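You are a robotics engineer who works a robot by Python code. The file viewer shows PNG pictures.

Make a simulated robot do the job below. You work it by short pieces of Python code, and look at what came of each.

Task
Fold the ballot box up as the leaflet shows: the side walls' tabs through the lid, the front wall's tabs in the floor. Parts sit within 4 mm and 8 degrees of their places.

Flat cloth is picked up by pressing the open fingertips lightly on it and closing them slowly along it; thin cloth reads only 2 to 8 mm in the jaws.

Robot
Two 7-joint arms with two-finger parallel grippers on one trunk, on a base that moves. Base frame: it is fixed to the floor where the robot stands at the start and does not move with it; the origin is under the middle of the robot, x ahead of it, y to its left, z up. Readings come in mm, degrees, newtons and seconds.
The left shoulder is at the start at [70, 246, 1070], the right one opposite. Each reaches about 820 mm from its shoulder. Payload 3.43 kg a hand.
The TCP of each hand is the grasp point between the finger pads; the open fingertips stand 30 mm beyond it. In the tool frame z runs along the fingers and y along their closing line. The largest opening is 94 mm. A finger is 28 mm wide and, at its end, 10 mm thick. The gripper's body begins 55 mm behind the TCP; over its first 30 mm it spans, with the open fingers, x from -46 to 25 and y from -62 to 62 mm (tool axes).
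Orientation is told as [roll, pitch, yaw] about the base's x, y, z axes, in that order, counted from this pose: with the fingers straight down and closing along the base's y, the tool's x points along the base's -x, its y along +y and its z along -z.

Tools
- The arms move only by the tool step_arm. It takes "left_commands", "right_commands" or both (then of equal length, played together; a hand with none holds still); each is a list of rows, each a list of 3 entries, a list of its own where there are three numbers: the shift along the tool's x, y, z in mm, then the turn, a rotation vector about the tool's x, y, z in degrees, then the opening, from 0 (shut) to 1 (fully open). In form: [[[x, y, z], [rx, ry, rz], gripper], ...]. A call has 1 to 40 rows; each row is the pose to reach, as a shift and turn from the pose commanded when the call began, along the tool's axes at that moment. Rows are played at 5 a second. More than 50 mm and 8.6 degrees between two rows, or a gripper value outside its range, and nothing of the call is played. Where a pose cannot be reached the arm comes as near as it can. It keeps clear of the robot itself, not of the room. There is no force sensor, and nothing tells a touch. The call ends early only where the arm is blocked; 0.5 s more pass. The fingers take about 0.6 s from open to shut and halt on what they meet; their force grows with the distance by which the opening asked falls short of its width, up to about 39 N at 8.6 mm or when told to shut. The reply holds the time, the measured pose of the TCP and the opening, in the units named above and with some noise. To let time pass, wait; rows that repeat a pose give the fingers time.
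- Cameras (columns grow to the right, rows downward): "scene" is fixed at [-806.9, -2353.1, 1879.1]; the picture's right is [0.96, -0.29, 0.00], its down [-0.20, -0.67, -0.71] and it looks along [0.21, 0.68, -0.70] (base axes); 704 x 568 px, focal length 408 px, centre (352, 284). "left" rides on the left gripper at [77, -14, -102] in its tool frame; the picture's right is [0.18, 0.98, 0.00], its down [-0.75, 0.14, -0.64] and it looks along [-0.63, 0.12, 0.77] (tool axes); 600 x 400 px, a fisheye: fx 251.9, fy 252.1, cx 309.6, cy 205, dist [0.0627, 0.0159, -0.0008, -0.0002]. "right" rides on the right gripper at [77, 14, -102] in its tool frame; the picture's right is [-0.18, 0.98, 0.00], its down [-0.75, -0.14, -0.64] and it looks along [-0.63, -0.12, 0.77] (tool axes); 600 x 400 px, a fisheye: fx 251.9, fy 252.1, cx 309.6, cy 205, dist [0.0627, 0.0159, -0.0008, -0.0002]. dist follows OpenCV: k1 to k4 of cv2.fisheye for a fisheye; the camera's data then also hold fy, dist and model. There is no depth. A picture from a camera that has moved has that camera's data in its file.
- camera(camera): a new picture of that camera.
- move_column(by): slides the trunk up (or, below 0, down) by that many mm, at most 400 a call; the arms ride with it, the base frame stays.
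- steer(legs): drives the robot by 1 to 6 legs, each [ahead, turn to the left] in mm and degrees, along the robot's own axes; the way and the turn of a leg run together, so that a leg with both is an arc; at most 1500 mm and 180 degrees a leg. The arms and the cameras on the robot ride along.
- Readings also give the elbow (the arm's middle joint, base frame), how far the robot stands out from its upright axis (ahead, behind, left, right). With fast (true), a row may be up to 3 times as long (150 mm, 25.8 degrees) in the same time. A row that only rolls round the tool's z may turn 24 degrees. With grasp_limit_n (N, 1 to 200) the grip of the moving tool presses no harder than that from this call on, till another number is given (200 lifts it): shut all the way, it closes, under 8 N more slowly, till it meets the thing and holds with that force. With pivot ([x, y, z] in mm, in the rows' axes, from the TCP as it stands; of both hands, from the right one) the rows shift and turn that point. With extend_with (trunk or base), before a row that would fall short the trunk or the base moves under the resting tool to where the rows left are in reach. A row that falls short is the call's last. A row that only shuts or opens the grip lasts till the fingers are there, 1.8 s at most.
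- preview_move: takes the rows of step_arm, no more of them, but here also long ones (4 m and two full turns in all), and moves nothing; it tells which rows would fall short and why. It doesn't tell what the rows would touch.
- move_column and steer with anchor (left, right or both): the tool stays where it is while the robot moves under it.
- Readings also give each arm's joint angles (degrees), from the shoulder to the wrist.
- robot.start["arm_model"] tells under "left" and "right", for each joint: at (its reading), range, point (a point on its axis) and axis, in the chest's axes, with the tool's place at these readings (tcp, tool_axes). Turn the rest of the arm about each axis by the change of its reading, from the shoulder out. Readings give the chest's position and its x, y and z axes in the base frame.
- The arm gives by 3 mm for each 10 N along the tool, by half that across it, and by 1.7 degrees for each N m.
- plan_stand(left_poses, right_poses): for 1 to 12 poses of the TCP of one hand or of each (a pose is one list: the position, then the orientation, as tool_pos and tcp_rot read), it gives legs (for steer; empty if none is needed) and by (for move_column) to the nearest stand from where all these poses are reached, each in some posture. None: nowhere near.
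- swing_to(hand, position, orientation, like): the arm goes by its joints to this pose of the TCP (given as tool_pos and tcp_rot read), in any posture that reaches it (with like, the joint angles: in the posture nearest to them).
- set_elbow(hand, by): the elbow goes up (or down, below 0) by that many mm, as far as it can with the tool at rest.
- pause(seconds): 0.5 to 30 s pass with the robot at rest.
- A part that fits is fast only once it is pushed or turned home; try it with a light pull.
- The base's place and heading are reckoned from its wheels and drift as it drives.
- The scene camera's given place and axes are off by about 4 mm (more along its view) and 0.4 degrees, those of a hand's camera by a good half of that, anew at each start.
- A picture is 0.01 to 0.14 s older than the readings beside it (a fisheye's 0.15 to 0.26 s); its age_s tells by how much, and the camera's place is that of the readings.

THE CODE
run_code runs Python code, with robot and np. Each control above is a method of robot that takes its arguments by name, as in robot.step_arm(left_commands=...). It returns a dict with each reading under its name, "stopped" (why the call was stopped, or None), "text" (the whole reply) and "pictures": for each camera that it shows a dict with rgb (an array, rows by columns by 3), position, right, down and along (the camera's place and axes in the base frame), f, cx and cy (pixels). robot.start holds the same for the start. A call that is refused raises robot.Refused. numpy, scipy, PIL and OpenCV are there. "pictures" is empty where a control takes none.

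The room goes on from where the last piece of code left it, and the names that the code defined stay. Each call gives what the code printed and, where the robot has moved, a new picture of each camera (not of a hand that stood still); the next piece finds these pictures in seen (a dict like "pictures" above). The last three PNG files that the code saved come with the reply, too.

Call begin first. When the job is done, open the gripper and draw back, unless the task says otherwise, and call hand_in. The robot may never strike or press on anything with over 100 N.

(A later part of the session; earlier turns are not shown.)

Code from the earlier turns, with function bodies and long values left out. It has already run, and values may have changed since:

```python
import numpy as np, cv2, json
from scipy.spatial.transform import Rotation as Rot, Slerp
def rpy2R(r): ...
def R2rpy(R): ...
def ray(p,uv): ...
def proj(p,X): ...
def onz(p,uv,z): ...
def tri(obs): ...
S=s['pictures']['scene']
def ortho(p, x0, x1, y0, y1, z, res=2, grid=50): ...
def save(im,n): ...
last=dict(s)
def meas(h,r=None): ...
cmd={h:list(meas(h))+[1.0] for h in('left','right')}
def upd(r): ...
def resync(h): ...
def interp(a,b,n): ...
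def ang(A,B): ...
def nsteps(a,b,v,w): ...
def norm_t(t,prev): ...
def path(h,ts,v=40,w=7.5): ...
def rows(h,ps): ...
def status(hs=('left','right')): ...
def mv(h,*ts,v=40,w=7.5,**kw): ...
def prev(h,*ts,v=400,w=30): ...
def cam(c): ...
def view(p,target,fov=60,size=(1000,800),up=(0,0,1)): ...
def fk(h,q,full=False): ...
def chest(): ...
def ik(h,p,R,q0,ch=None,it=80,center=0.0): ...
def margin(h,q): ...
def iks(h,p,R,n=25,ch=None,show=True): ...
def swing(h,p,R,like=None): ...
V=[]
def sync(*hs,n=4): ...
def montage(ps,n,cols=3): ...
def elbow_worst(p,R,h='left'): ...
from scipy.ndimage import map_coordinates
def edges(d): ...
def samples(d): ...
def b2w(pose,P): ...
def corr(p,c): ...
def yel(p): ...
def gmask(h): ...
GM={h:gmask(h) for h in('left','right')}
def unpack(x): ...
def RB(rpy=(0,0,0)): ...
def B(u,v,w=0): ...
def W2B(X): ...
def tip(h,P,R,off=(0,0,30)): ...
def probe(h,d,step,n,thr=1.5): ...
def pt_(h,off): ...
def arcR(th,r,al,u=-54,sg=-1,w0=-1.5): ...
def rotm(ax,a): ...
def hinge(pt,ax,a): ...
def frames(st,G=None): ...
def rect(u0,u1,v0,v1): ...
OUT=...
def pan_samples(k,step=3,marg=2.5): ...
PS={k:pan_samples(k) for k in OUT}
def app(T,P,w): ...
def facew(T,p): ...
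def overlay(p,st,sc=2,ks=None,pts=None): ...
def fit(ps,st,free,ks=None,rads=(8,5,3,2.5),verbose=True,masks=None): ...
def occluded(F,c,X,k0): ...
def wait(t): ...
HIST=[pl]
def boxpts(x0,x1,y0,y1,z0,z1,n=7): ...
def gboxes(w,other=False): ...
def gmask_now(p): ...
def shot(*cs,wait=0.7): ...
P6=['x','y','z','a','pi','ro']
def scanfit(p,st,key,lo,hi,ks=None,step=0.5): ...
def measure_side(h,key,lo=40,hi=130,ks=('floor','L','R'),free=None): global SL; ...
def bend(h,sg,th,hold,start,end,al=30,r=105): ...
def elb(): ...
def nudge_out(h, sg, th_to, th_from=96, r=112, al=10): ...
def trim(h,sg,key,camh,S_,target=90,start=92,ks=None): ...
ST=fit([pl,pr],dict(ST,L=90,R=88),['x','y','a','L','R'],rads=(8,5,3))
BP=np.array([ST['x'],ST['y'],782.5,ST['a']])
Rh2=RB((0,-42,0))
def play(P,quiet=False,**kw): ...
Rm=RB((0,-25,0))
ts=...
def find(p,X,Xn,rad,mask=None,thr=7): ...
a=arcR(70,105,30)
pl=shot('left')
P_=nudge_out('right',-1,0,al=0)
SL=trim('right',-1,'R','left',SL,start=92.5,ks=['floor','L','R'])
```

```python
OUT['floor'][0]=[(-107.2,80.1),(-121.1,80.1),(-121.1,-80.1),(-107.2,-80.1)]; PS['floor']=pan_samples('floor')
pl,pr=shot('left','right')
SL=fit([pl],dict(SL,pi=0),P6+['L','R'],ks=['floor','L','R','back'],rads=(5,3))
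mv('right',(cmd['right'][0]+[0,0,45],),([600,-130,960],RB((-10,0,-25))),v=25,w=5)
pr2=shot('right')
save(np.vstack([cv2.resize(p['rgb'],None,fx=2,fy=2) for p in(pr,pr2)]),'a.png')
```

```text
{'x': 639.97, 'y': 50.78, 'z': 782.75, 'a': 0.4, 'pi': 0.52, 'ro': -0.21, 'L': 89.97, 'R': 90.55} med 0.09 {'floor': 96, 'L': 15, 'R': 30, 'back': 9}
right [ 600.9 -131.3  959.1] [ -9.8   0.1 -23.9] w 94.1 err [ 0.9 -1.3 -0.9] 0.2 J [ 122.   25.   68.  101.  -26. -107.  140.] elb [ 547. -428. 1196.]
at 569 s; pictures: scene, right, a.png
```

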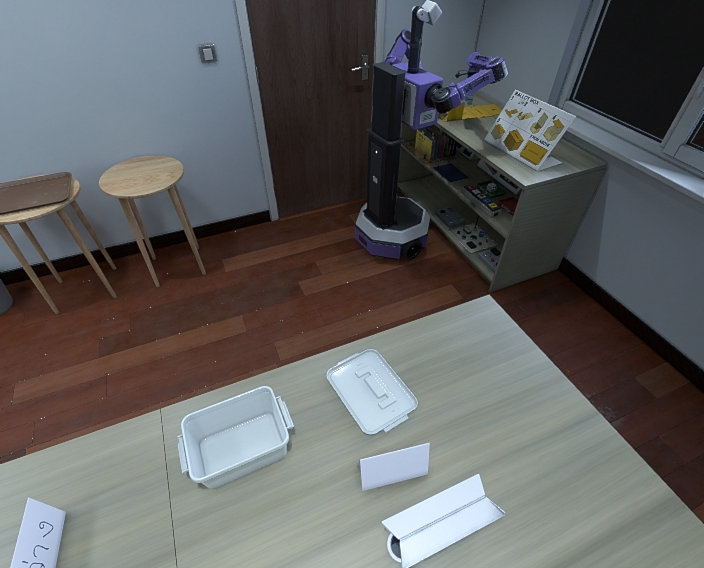

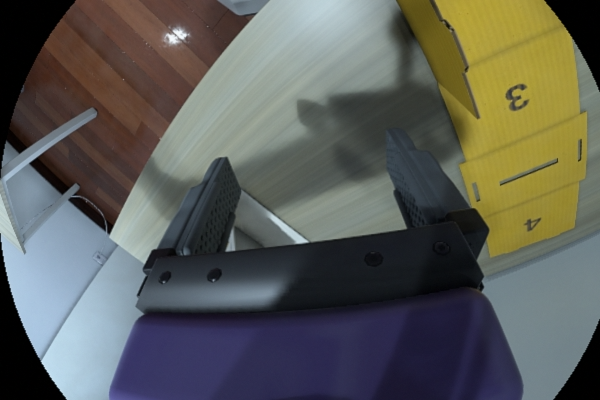

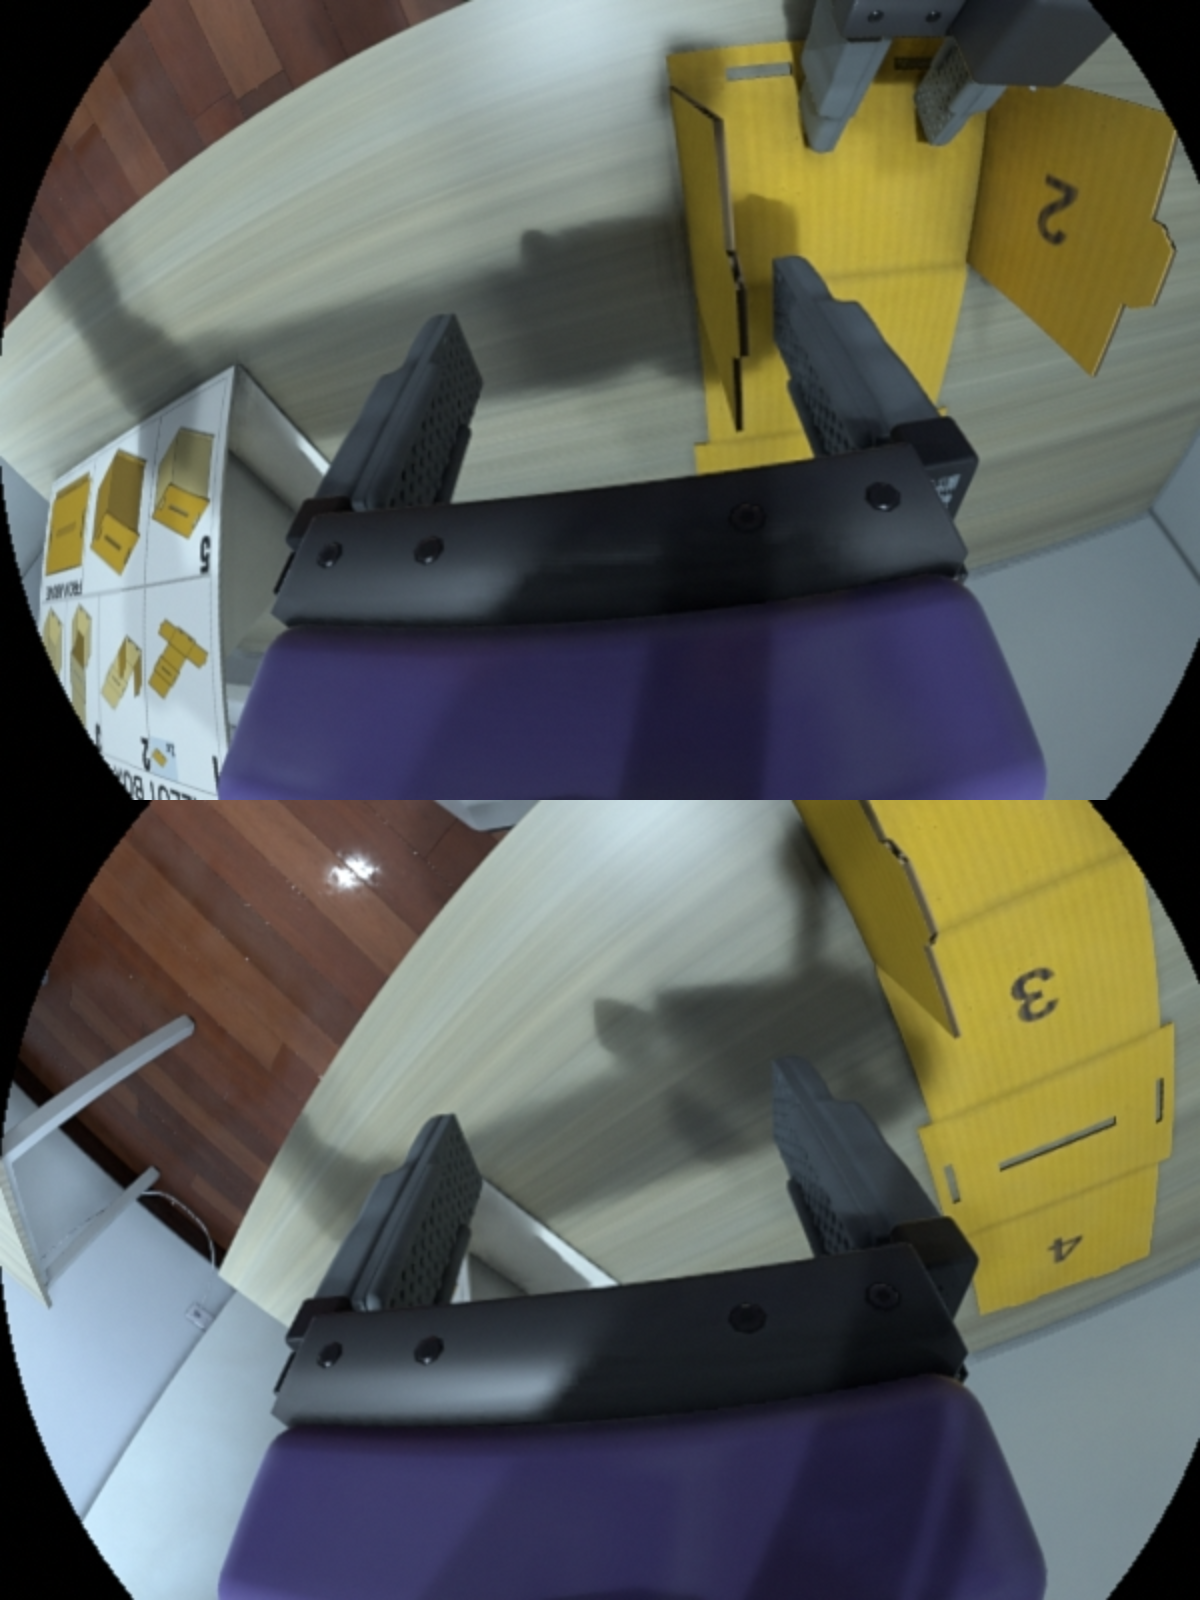

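```python
LB=onz(pr,[(118,183),(24,240)],780); print(LB)
LT_,e=tri([(S,(400+693/6,60+175/6)),(HIST[-1] if False else V[0],(8,104))]) if False else (None,None)
# top-left corner: on the scene ray, and on the plane of the leaflet's left edge seen by the right camera
d1,d2=ray(pr,[(118,183),(113,380)]); n=np.cross(d1,d2); d=ray(S,(400+693/6,60+175/6))[0]
t=((pr['position']-S['position'])@n)/(d@n); LT_=S['position']+d*t; print(LT_,np.linalg.norm(LT_-LB[0]))
def leaf_dist(pts):
    a=LB[0]; e1=LB[1]-a; e1/=np.linalg.norm(e1); e2=LT_-a; l2=np.linalg.norm(e2); e2/=l2
    G=np.array([a+e1*s_+e2*t for s_ in np.linspace(0,420,30) for t in np.linspace(0,l2,25)])
    return np.linalg.norm(np.atleast_2d(pts)[:,None]-G[None],axis=2).min()
def armcheck(h,p,R,q=None):
    q,e,pts=ik(h,p,R,last[h+'_joint angles'] if q is None else q,center=5)
    seg=np.vstack([np.linspace(pts[3],pts[5],12),np.linspace(pts[5],p,6)])
    print(np.round(q),round(e,1),'elbow',np.round(pts[3]),'wrist',np.round(pts[5]),'leaf',round(leaf_dist(seg)))
    return q
for al in(45,55):
  for yw in(0,-15):
    R=RB((al,0,yw))
    for u,w in((85,8),(60,60),(16,85)): armcheck('right',tip('',B(u,-62,w),R),R)
```

```text
[[ 632.31 -340.    780.  ]
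 [ 711.45 -765.67  780.  ]]
[ 779.09 -305.85 1051.89] 310.86331188725774
[ 78.  33.  87.  82. -59. -48.  63.] 0.0 elbow [ 567. -453. 1010.] wrist [ 728. -166.  946.] leaf 75
[ 84.  37.  87.  92. -61. -49.  73.] 0.0 elbow [ 567. -470. 1038.] wrist [ 703. -166.  998.] leaf 100
[ 88.  40.  85. 103. -67. -48.  83.] 0.0 elbow [ 563. -487. 1055.] wrist [ 659. -167. 1023.] leaf 132
[ 84.  35.  79.  92. -84. -36.  95.] 0.0 elbow [ 569. -463. 1032.] wrist [ 688. -161.  946.] leaf 97
[ 90.  38.  79. 101. -85. -40. 104.] 0.0 elbow [ 567. -477. 1060.] wrist [ 663. -161.  998.] leaf 125
[ 94.  40.  79. 111. -90. -43. 117.] 0.0 elbow [ 563. -489. 1077.] wrist [ 619. -162. 1023.] leaf 158
[ 72.  36.  91.  83. -51. -40.  47.] 0.0 elbow [ 558. -470.  989.] wrist [ 729. -190.  917.] leaf 56
[ 78.  40.  90.  93. -57. -40.  59.] 0.0 elbow [ 558. -489. 1016.] wrist [ 704. -191.  969.] leaf 82
[ 82.  44.  87. 105. -65. -37.  71.] 0.0 elbow [ 554. -507. 1034.] wrist [ 660. -191.  994.] leaf 115
[ 80.  39.  79.  94. -87. -21.  86.] 0.0 elbow [ 561. -481. 1017.] wrist [ 682. -185.  917.] leaf 83
[ 85.  42.  80. 104. -93. -27. 101.] 0.0 elbow [ 558. -498. 1041.] wrist [ 657. -185.  969.] leaf 112
[  86.   45.   82.  114. -104.  -32.  117.] 0.0 elbow [ 553. -512. 1048.] wrist [ 613. -186.  994.] leaf 147
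at 569 s; pictures: none, as the robot has not moved
```

```python
mv('left',(tip('',B(-82,12,18),Rh2),),(tip('',B(-90,8,40),Rh2),Rh2),(tip('',B(-90,3,70),Rm),Rm),(tip('',B(-85,3,155),RB((0,-15,0))),RB((0,-15,0))),(B(-54,80,185),RB(),0.4),v=20,w=5)
Ru=RB((45,0,-15))
mv('right',(tip('',B(60,-160,120),Ru),Ru,0),(tip('',B(80,-115,20),Ru),),v=25,w=6)
pl,pr=shot('left','right')
ST=fit([pl,pr],dict(ST,L=90,R=90),['x','y','a'],rads=(8,5,3)); fit([pl],ST,P6+['L','R'],rads=(5,3))
save(overlay(pl,ST),'a.png');save(overlay(pr,ST),'b.png')
```

```text
left [581.5 129.5 967.6] [ 0.  -0.1  1. ] w 38.0 err [-2.75 -0.05  0.1 ] 0.1 J [141.  34.  42. 104. -28. -84.  55.] elb [ 293.  270. 1250.]
right [717.3 -83.1 823.8] [ 44.8   0.1 -13.9] w 0.0 err [0.8  0.57 0.09] 0.2 J [ 85.  45.  80. 100. -80. -38.  91.] elb [ 555. -512. 1039.]
{'x': 637.88, 'y': 49.88, 'a': 0.72} med 0.32 {'floor': 98, 'R': 97, 'back': 117, 'lid': 144, 'front': 57}
{'x': 637.69, 'y': 49.94, 'z': 782.53, 'a': 0.86, 'pi': 0.19, 'ro': -0.31, 'L': 90.0, 'R': 90.72} med 0.1 {'floor': 98, 'R': 98, 'back': 67, 'lid': 76}
at 578 s; pictures: scene, right, left, a.png, b.png
```

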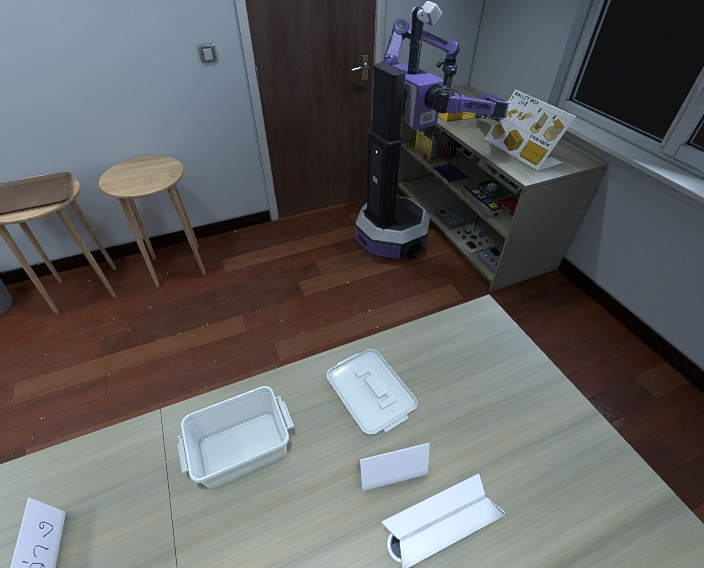

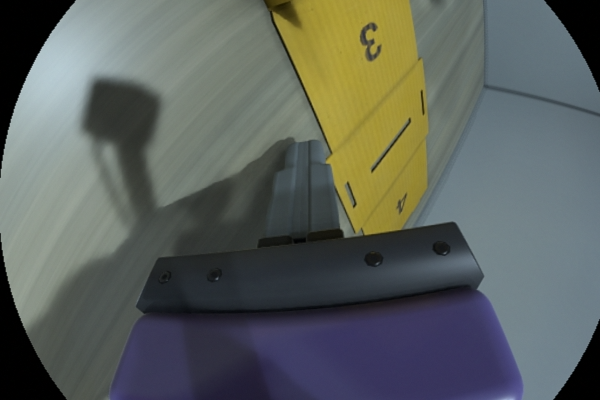

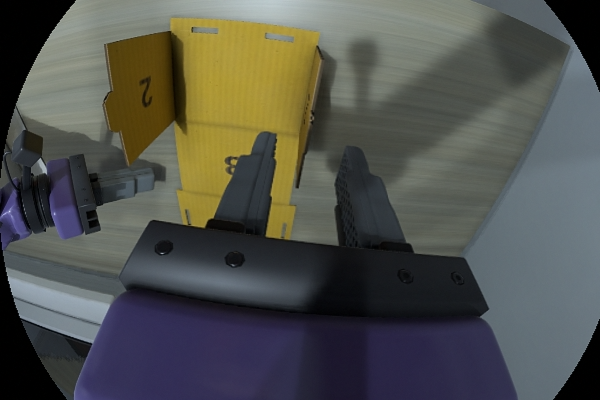

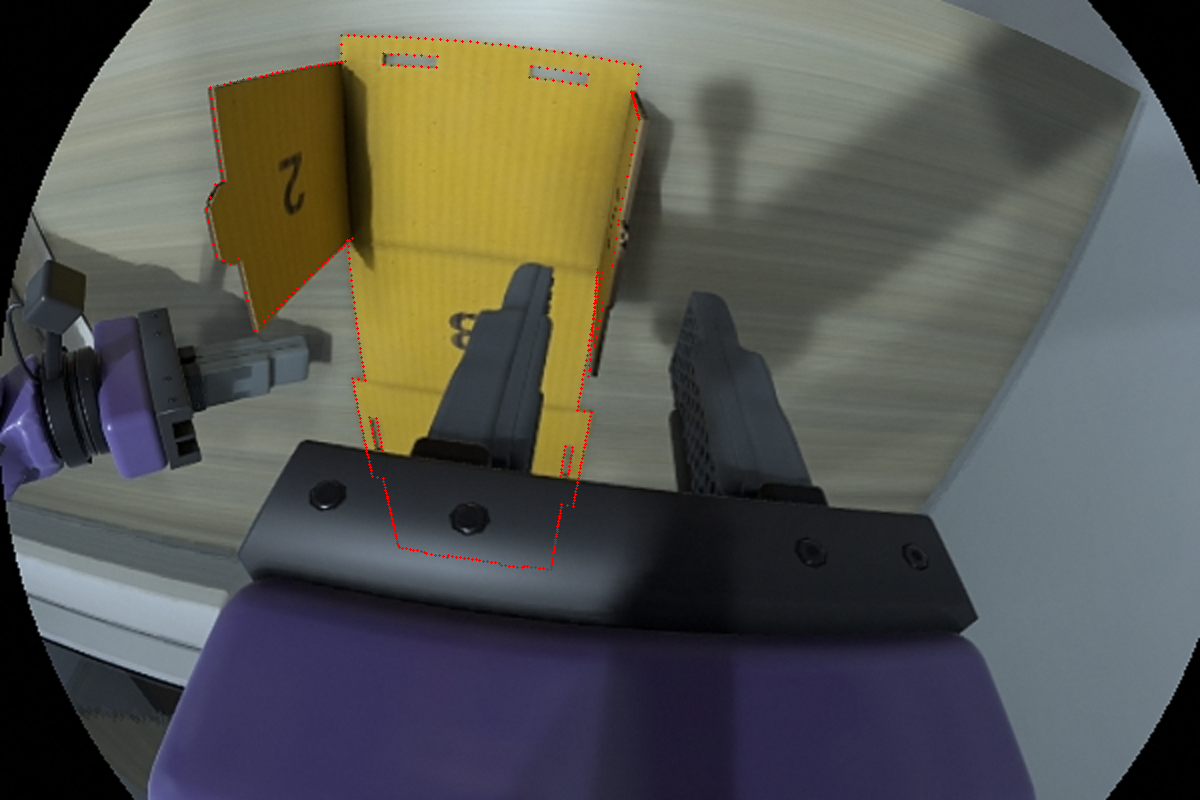

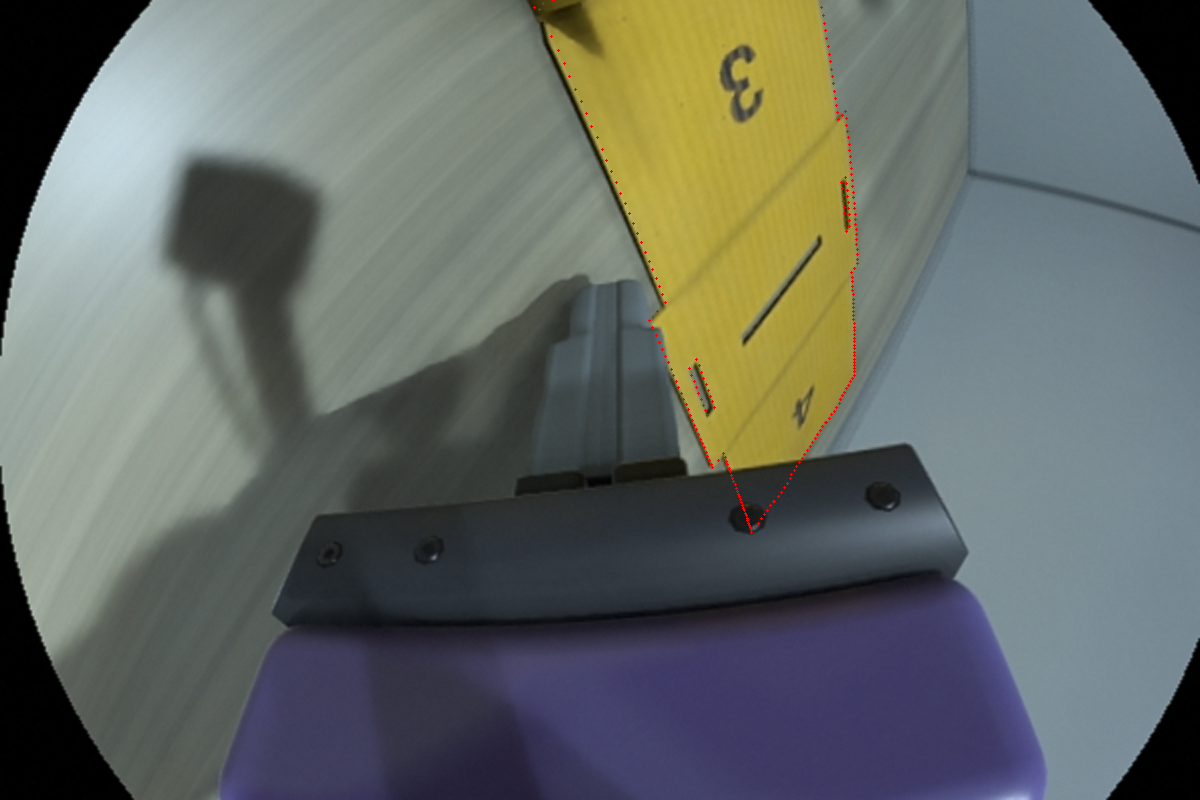

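```python
BP=np.array([ST['x'],ST['y'],782.5,ST['a']])
def recenter(h,d=(0,0,3),n=3):
    # estimate the offset between my tracked command and the robot's, from small to-and-fro moves
    es=[];rs=[]; p0=cmd[h][0].copy(); d=np.array(d,float)
    for i in range(n):
        for sg in(1,0):
            mv(h,(p0+sg*d,),(None,),quiet=True); P,R=meas(h); es.append(P-cmd[h][0]); rs.append(Rot.from_matrix(R@cmd[h][1].T).as_rotvec())
    e=np.mean(es,0); cmd[h][0]=cmd[h][0]+e; cmd[h][1]=Rot.from_rotvec(np.mean(rs,0)).as_matrix()@cmd[h][1]; print('offset',e,np.std(es,0))
recenter('left',(4,4,4),2)
mv('left',(B(-54,79.9,150),RB()),(B(-54,79.9,102),),(None,),v=15)
mv('left',(None,None,0.1),(None,None,0),(None,),(None,),grasp_limit_n=25)
def rotabout(pose,pt,axis,a):
    Q=rotm(axis,a); return (pt+Q@(pose[0]-pt),Q@pose[1])
VAX=RB()@np.array([0,1.,0])
G0=(cmd['left'][0].copy(),cmd['left'][1].copy())
mv('left',*[rotabout(G0,B(-121,0,-3),VAX,-a) for a in np.arange(2,19,2)])
pl,pr=shot('left','right')
montage([pl,pr],'a.png',2)
```

```text
offset [-2.53 -0.15 -0.6 ] [1.02 0.28 0.55]
left [582.1 127.8 884.4] [ 0.  -0.1  1. ] w 38.0 err [-0.78 -1.3  -0.1 ] 0.3 J [133.  33.  40. 106. -39. -73.  55.] elb [ 318.  274. 1218.]
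left [582.4 127.9 884.7] [ 0.  -0.1  1. ] w 6.9 err [-0.48 -1.2   0.2 ] 0.3 J [133.  33.  40. 106. -39. -73.  55.] elb [ 318.  274. 1218.]
left [546.9 129.4 900.6] [ -0.1 -18.    0.9] w 6.8 err [-0.26  0.75  0.53] 0.2 J [146.  44.  33. 127. -65. -57.  67.] elb [ 246.  306. 1232.]
at 587 s; pictures: scene, left, a.png
```

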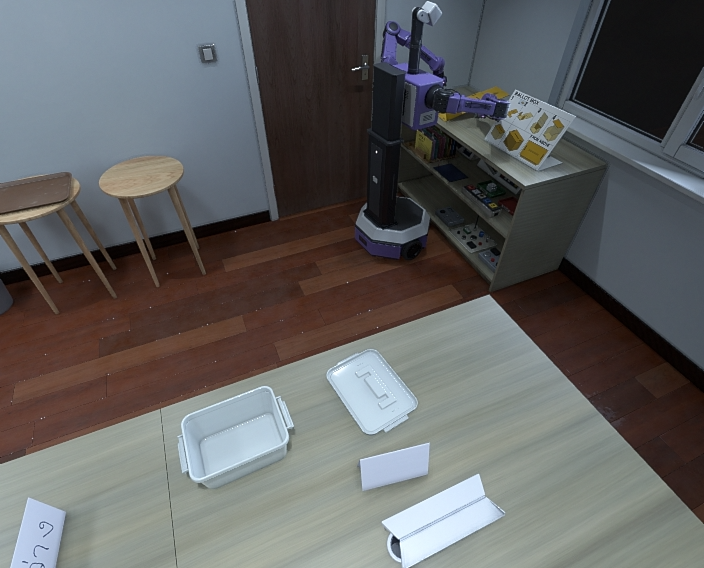

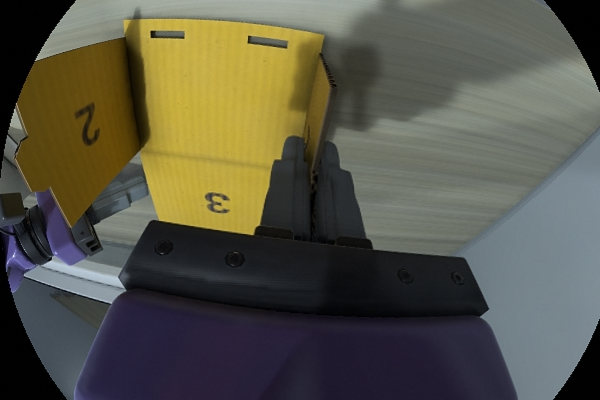

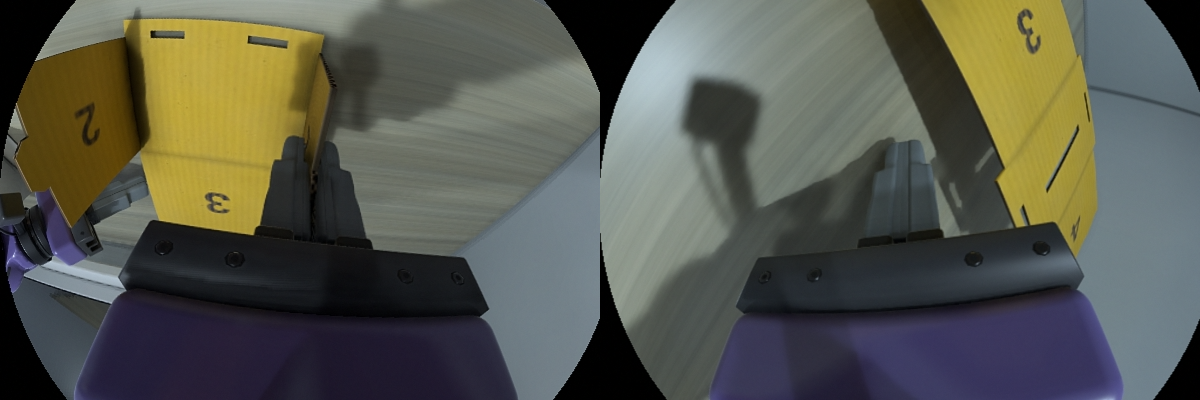

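```python
o_=rotabout((B(0,0,0),np.eye(3)),B(-121,0,-3),VAX,-18)[0]
S3=dict(ST,x=o_[0],y=o_[1],z=o_[2],pi=-18)
S3=fit([pl],S3,P6+['R'],ks=['floor','R'],rads=(8,5,3))
S3=scanfit(pr,S3,'back',-20,5,ks=['back','lid'])
S3=fit([pl,pr],S3,['back','lid','front'],ks=['back','lid','front'],rads=(10,6,3))
F=frames(S3); print(W2B(app(F['back'],np.array([[50,-81],[70,-81],[100,-81]]),-3)))
save(overlay(pr,S3),'b.png')
```

```text
{'x': 633.14, 'y': 49.13, 'z': 817.54, 'a': 0.68, 'pi': -17.56, 'ro': -0.03, 'R': 90.0} med 0.04 {'floor': 98, 'R': 39}
{'back': -3.29, 'lid': 0.94, 'front': -1.31} med 0.43 {'back': 68, 'lid': 83, 'front': 58}
[[ 44.45 -81.73  44.55]
 [ 63.83 -81.74  49.48]
 [ 92.91 -81.76  56.87]]
at 587 s; pictures: b.png
```

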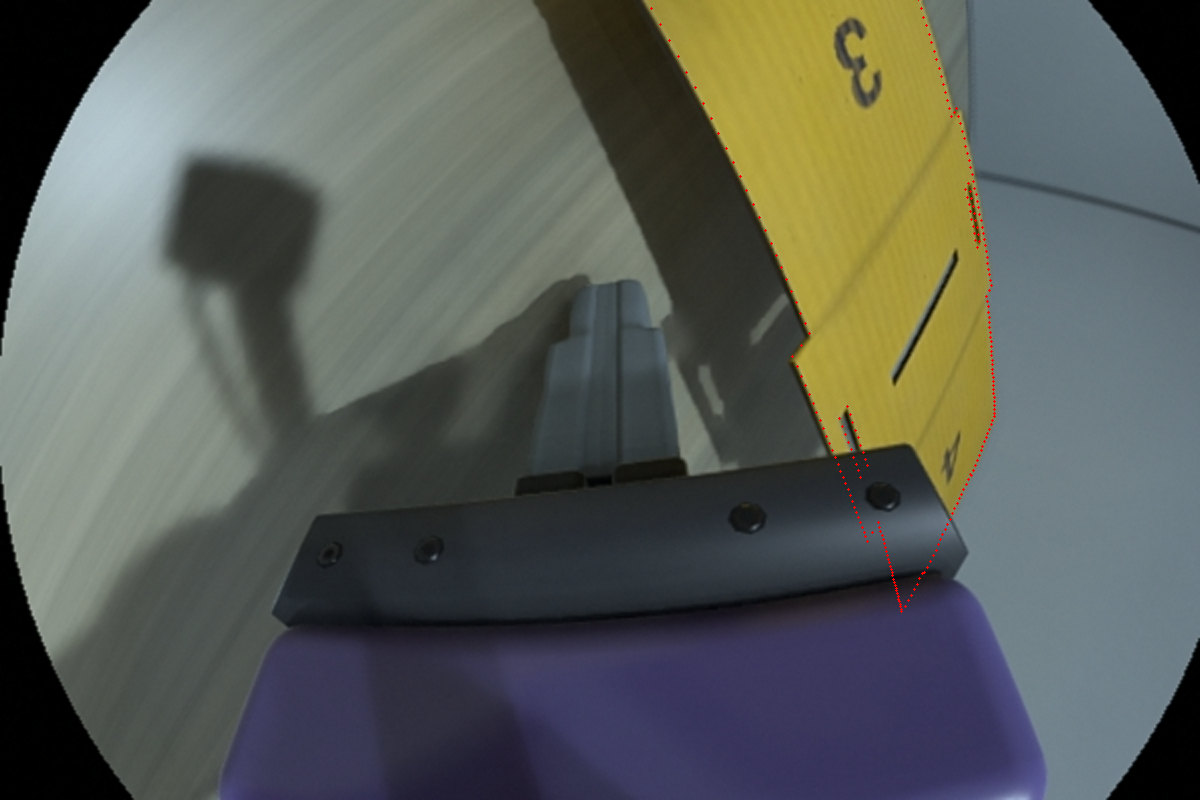

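```python
mv('right',(tip('',B(85,-110,7),Ru),),(tip('',B(85,-77,6),Ru),),v=10)
mv('left',*[rotabout(G0,B(-121,0,-3),VAX,-a) for a in [16,14,12,10,8,6,4,3,2,1,0.5,0.5]])
pl0,pr0=shot('left','right')
mv('left',(None,None,0.15),(None,None,0.3),(None,None,0.55),(None,),(None,),grasp_limit_n=200)
pl,pr=shot('left','right')
montage([pl0,pr0,pl,pr],'a.png',2)
```

```text
right [719.2 -45.5 808.6] [ 44.8   0.1 -13.9] w 0.0 err [ 0.49  1.13 -1.11] 0.2 J [ 85.  38.  78.  95. -83. -35.  94.] elb [ 567. -479. 1032.]
left [581.9 129.7 885.5] [ 0.1 -0.9  0.7] w 6.8 err [-0.07  0.61  0.42] 0.4 J [134.  33.  39. 107. -39. -72.  54.] elb [ 314.  274. 1219.]
left [582.6 129.1 885.5] [ 0.1 -0.9  0.7] w 51.7 err [0.63 0.01 0.42] 0.4 J [134.  33.  39. 106. -39. -72.  54.] elb [ 314.  274. 1223.]
at 594 s; pictures: scene, right, left, a.png
```

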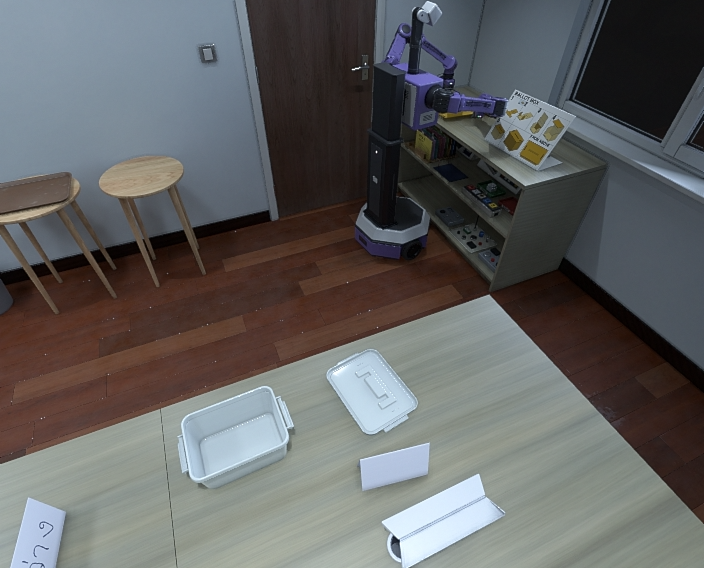

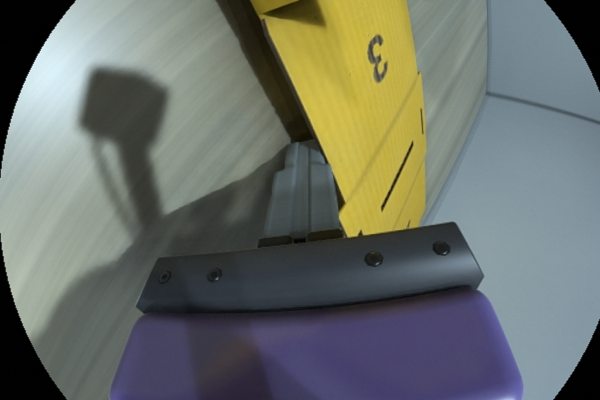

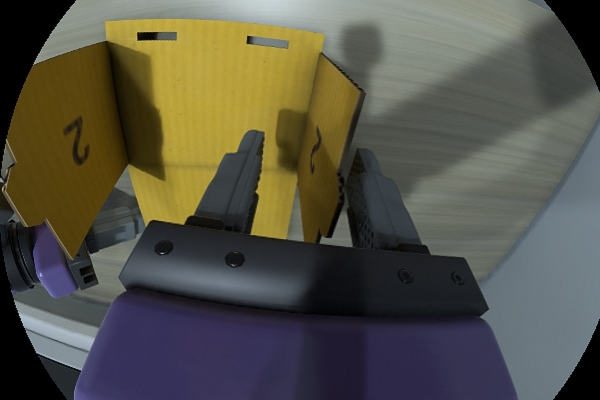

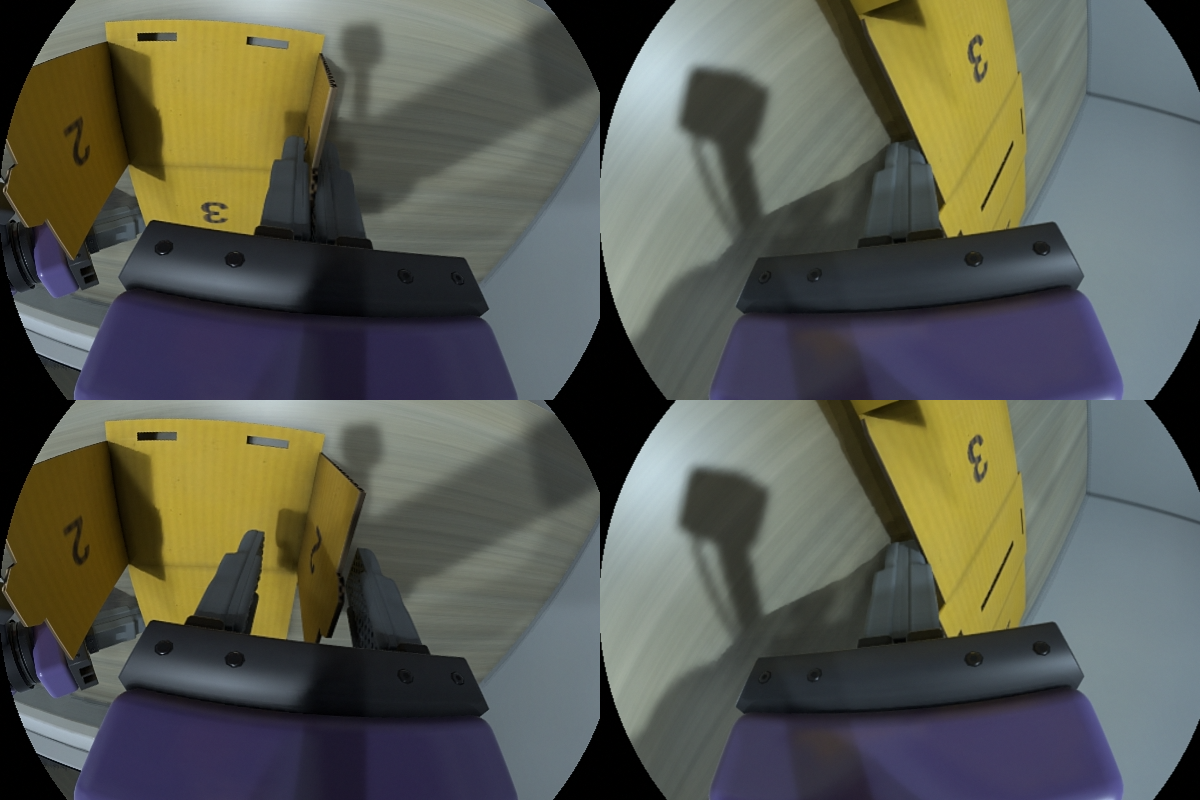

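```python
S3=fit([pl],dict(ST,ro=-8,z=793,L=93),P6+['R'],ks=['floor','R'],rads=(20,12,8,5,3))
S3=fit([pl],S3,['L','back'],ks=['L','back'],rads=(12,8,5,3))
save(overlay(pl,S3),'a.png')
Rh=RB((0,-33,0)); Rm=RB((0,-20,0))
mv('left',(B(-54,88,190),),(tip('',B(-70,12,160),RB((0,-10,0))),RB((0,-10,0)),0.5),(tip('',B(-70,10,80),Rm),Rm),(tip('',B(-60,8,35),Rh),Rh),v=20,w=5)
```

```text
{'x': 639.43, 'y': 50.08, 'z': 795.27, 'a': 0.52, 'pi': -0.38, 'ro': -9.08, 'R': 90.4} med 0.05 {'floor': 98, 'R': 35}
{'L': 93.26, 'back': 1.14} med 0.21 {'L': 72, 'back': 38}
left [560.2  58.1 842.1] [  0.2 -32.7   0.9] w 46.7 err [-1.25  1.17 -0.56] 0.5 J [ 138.   26.   32.  133. -112.  -43.  115.] elb [ 322.  242. 1244.]
at 598 s; pictures: scene, left, a.png
```

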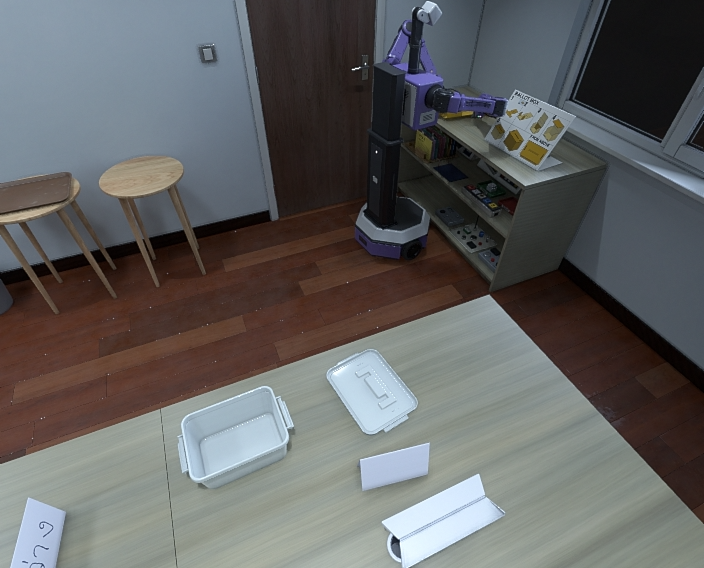

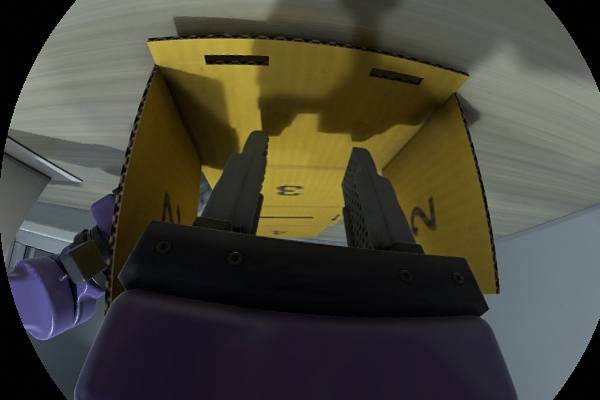

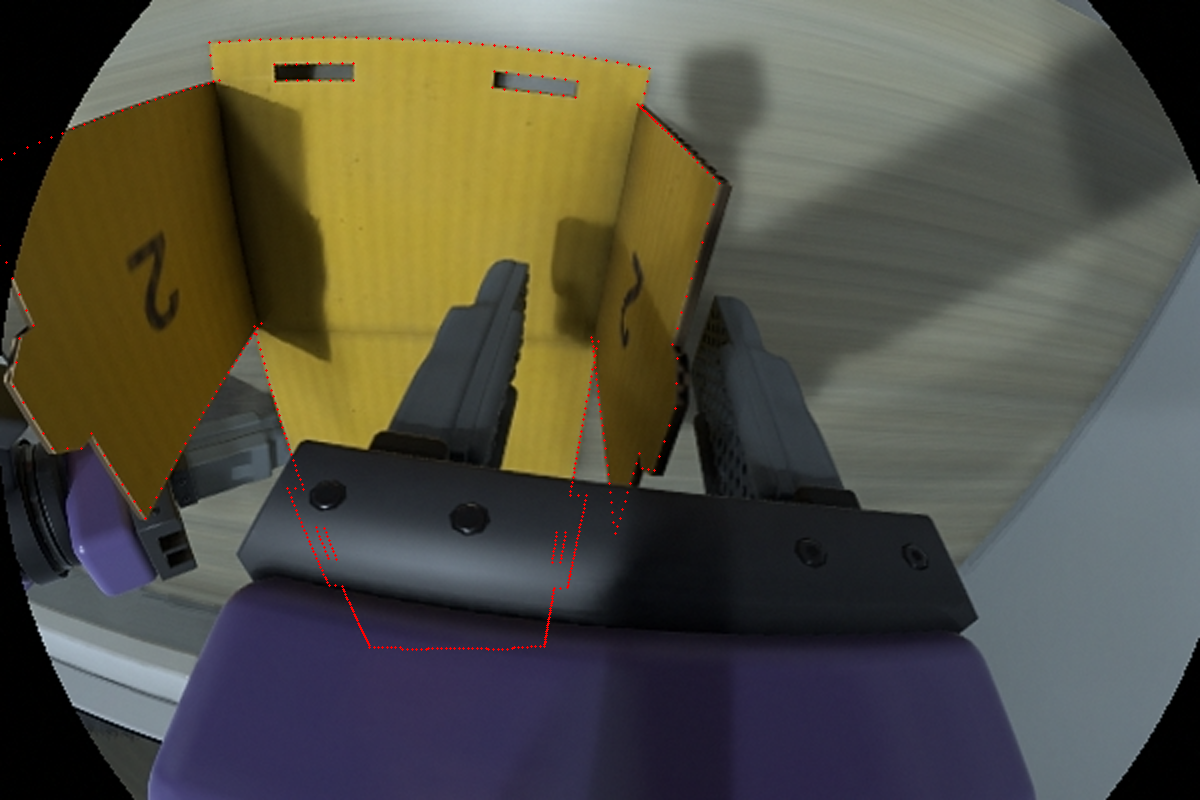

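```python
mv('left',(tip('',B(-55,4,20),Rh),),(tip('',B(-55,2,9),Rh),),(tip('',B(-55,2,2.5),Rh),),(None,),v=3)
pl,pr=shot('left','right')
SL=fit([pl],dict(ST,L=93,R=90.4,back=20),P6+['L','R'],ks=['floor','L','R'],rads=(16,10,5,3))
S3=scanfit(pr,SL,'back',0,40,ks=['back','lid']); S3=fit([pr],S3,['back','lid'],ks=['back','lid'],rads=(8,5,3))
save(overlay(pr,S3),'b.png');save(overlay(pl,S3),'a.png')
```

```text
left [566.9  51.4 815.6] [  0.2 -33.6   0.6] w 46.6 err [0.38 0.41 5.44] 0.6 J [ 131.   24.   33.  130. -118.  -46.  120.] elb [ 344.  243. 1222.]
{'x': 639.82, 'y': 57.11, 'z': 782.5, 'a': 1.6, 'pi': 0.43, 'ro': -0.05, 'L': 92.56, 'R': 90.36} med 0.09 {'floor': 98, 'L': 26, 'R': 16}
{'back': 15.65, 'lid': -0.1} med 0.21 {'back': 37, 'lid': 69}
at 602 s; pictures: scene, left, b.png, a.png
```

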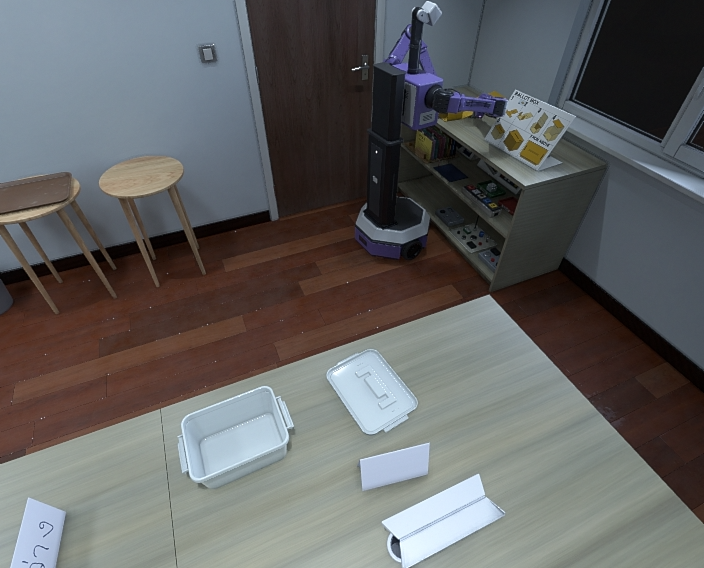

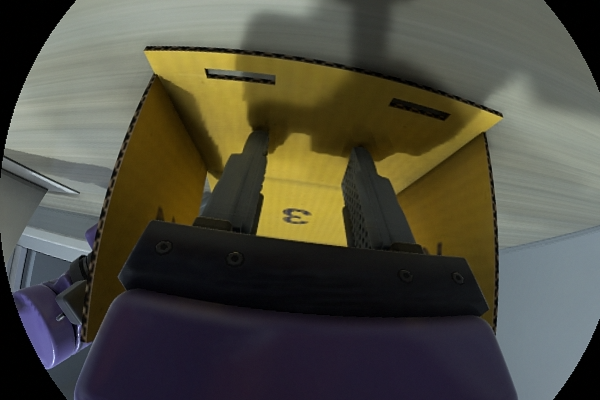

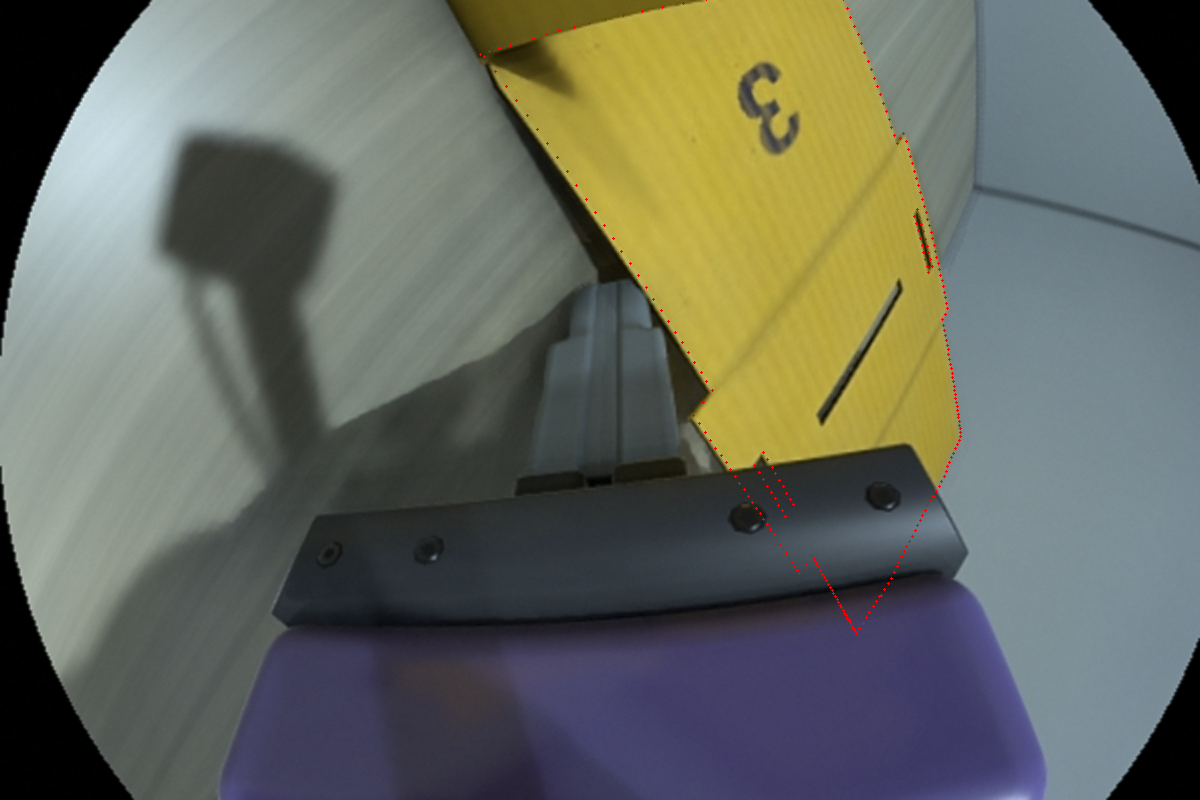

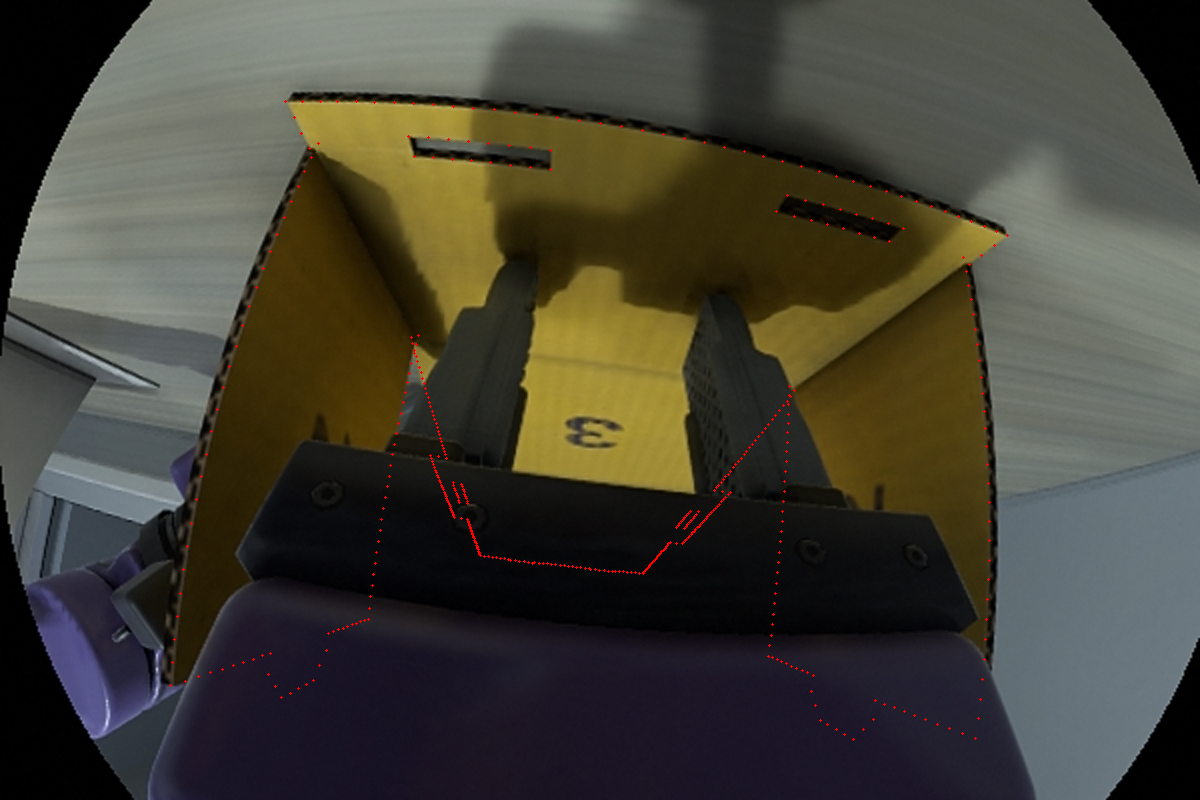

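```python
BP=np.array([639.8,56.5,782.5,1.5])
print(pt_('right',(0,0,30)))
def bk(psi,v,al,yw,r=82):
    R=RB((al,0,yw)); t=np.radians(psi); return (tip('',B(0.6+r*np.cos(t),v,-1.5+r*np.sin(t)),R),R)
mv('right',*[bk(*a) for a in[(8,-84.5,46,-15,85),(12,-84,48,-15,85),(18,-83,51,-15,84),(26,-81,54,-15,83),(34,-78,55,-14),(42,-74,55,-11)]],v=7,w=3)
pl,pr=shot('left','right')
SL=fit([pl],SL,P6+['L','R'],ks=['floor','L','R'],rads=(8,5,3))
S3=scanfit(pr,SL,'back',10,80,ks=['back','lid']); S3=fit([pr],S3,['back','lid'],ks=['back','lid'],rads=(8,5,3))
save(overlay(pr,S3),'b.png')
```

```text
[ 80.52 -85.44   4.88]
right [699.3 -43.5 852.1] [55.  -0.3 -9.7] w 0.0 err [ 0.1  -3.4  -0.98] 0.4 J [ 82.  43.  83. 101. -79. -28.  83.] elb [ 554. -501. 1030.]
{'x': 640.27, 'y': 61.93, 'z': 784.11, 'a': 4.39, 'pi': -0.11, 'ro': -0.17, 'L': 92.5, 'R': 90.39} med 0.09 {'floor': 98, 'L': 29, 'R': 20}
{'back': 54.68, 'lid': -0.08} med 0.3 {'back': 42, 'lid': 82}
at 605 s; pictures: scene, right, b.png
```

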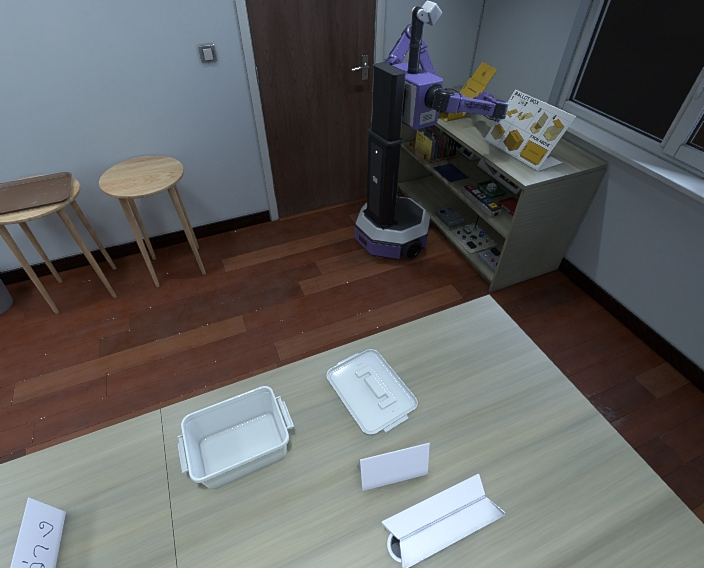

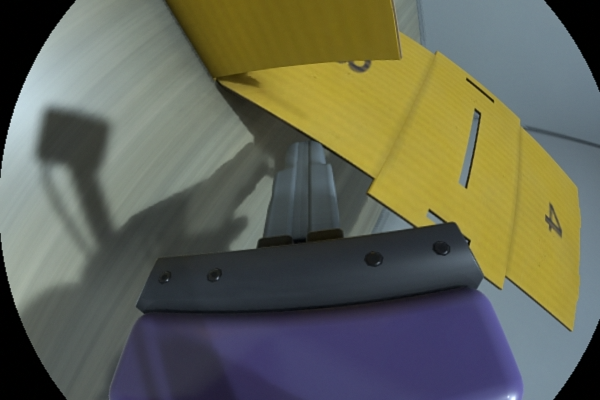

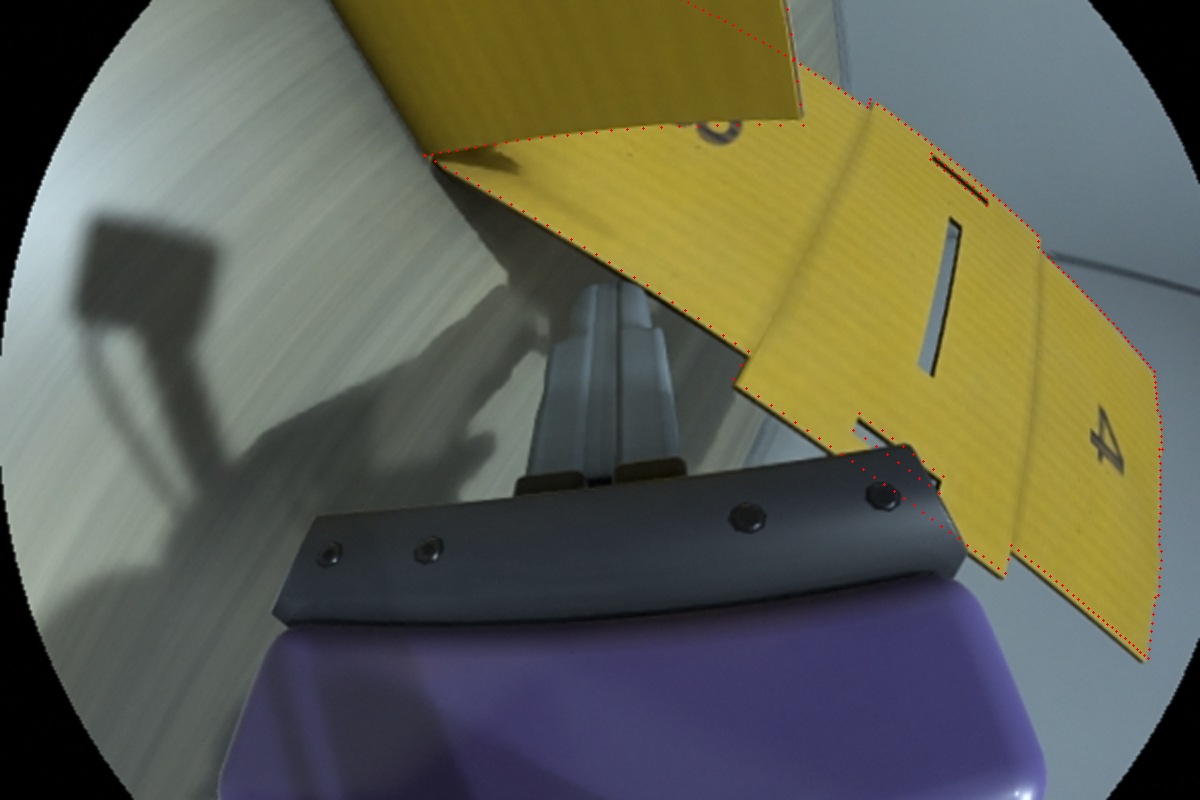

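```python
BP=np.array([640.0,61.5,782.5,4.3]); q=pt_('right',(0,0,30)); print(q)
mv('right',*[bk(a,q[1]+1.5,55,-14) for a in(45,50,55,58)],v=7,w=3)
wait(8)
mv('right',*[bk(a,q[1],55,-14) for a in(52,46,40,34,28,22,16)],v=10,w=3)
pl,pr=shot('left','right')
SL=fit([pl],SL,P6+['L','R'],ks=['floor','L','R'],rads=(8,5,3))
S3=scanfit(pr,SL,'back',10,80,ks=['back','lid']); S3=fit([pr],S3,['back','lid'],ks=['back','lid'],rads=(8,5,3))
save(overlay(pr,S3),'b.png')
```

```text
[ 57.17 -85.01  52.59]
right [687.1 -43.5 869.9] [55.2 -0.2 -9.6] w 0.0 err [ 1.05 -0.8   2.15] 0.3 J [ 85.  45.  82. 105. -82. -29.  88.] elb [ 554. -509. 1037.]
right [722.3 -41.7 820.7] [55.2 -0.3 -9.6] w 0.0 err [ 0.87 -0.16 -0.11] 0.4 J [ 77.  41.  85.  94. -72. -28.  72.] elb [ 556. -493. 1006.]
{'x': 638.96, 'y': 59.87, 'z': 783.93, 'a': 4.06, 'pi': 0.64, 'ro': -0.14, 'L': 92.5, 'R': 90.4} med 0.08 {'floor': 98, 'L': 28, 'R': 17}
{'back': 42.22, 'lid': 0.78} med 0.27 {'back': 44, 'lid': 75}
at 617 s; pictures: scene, right, b.png
```

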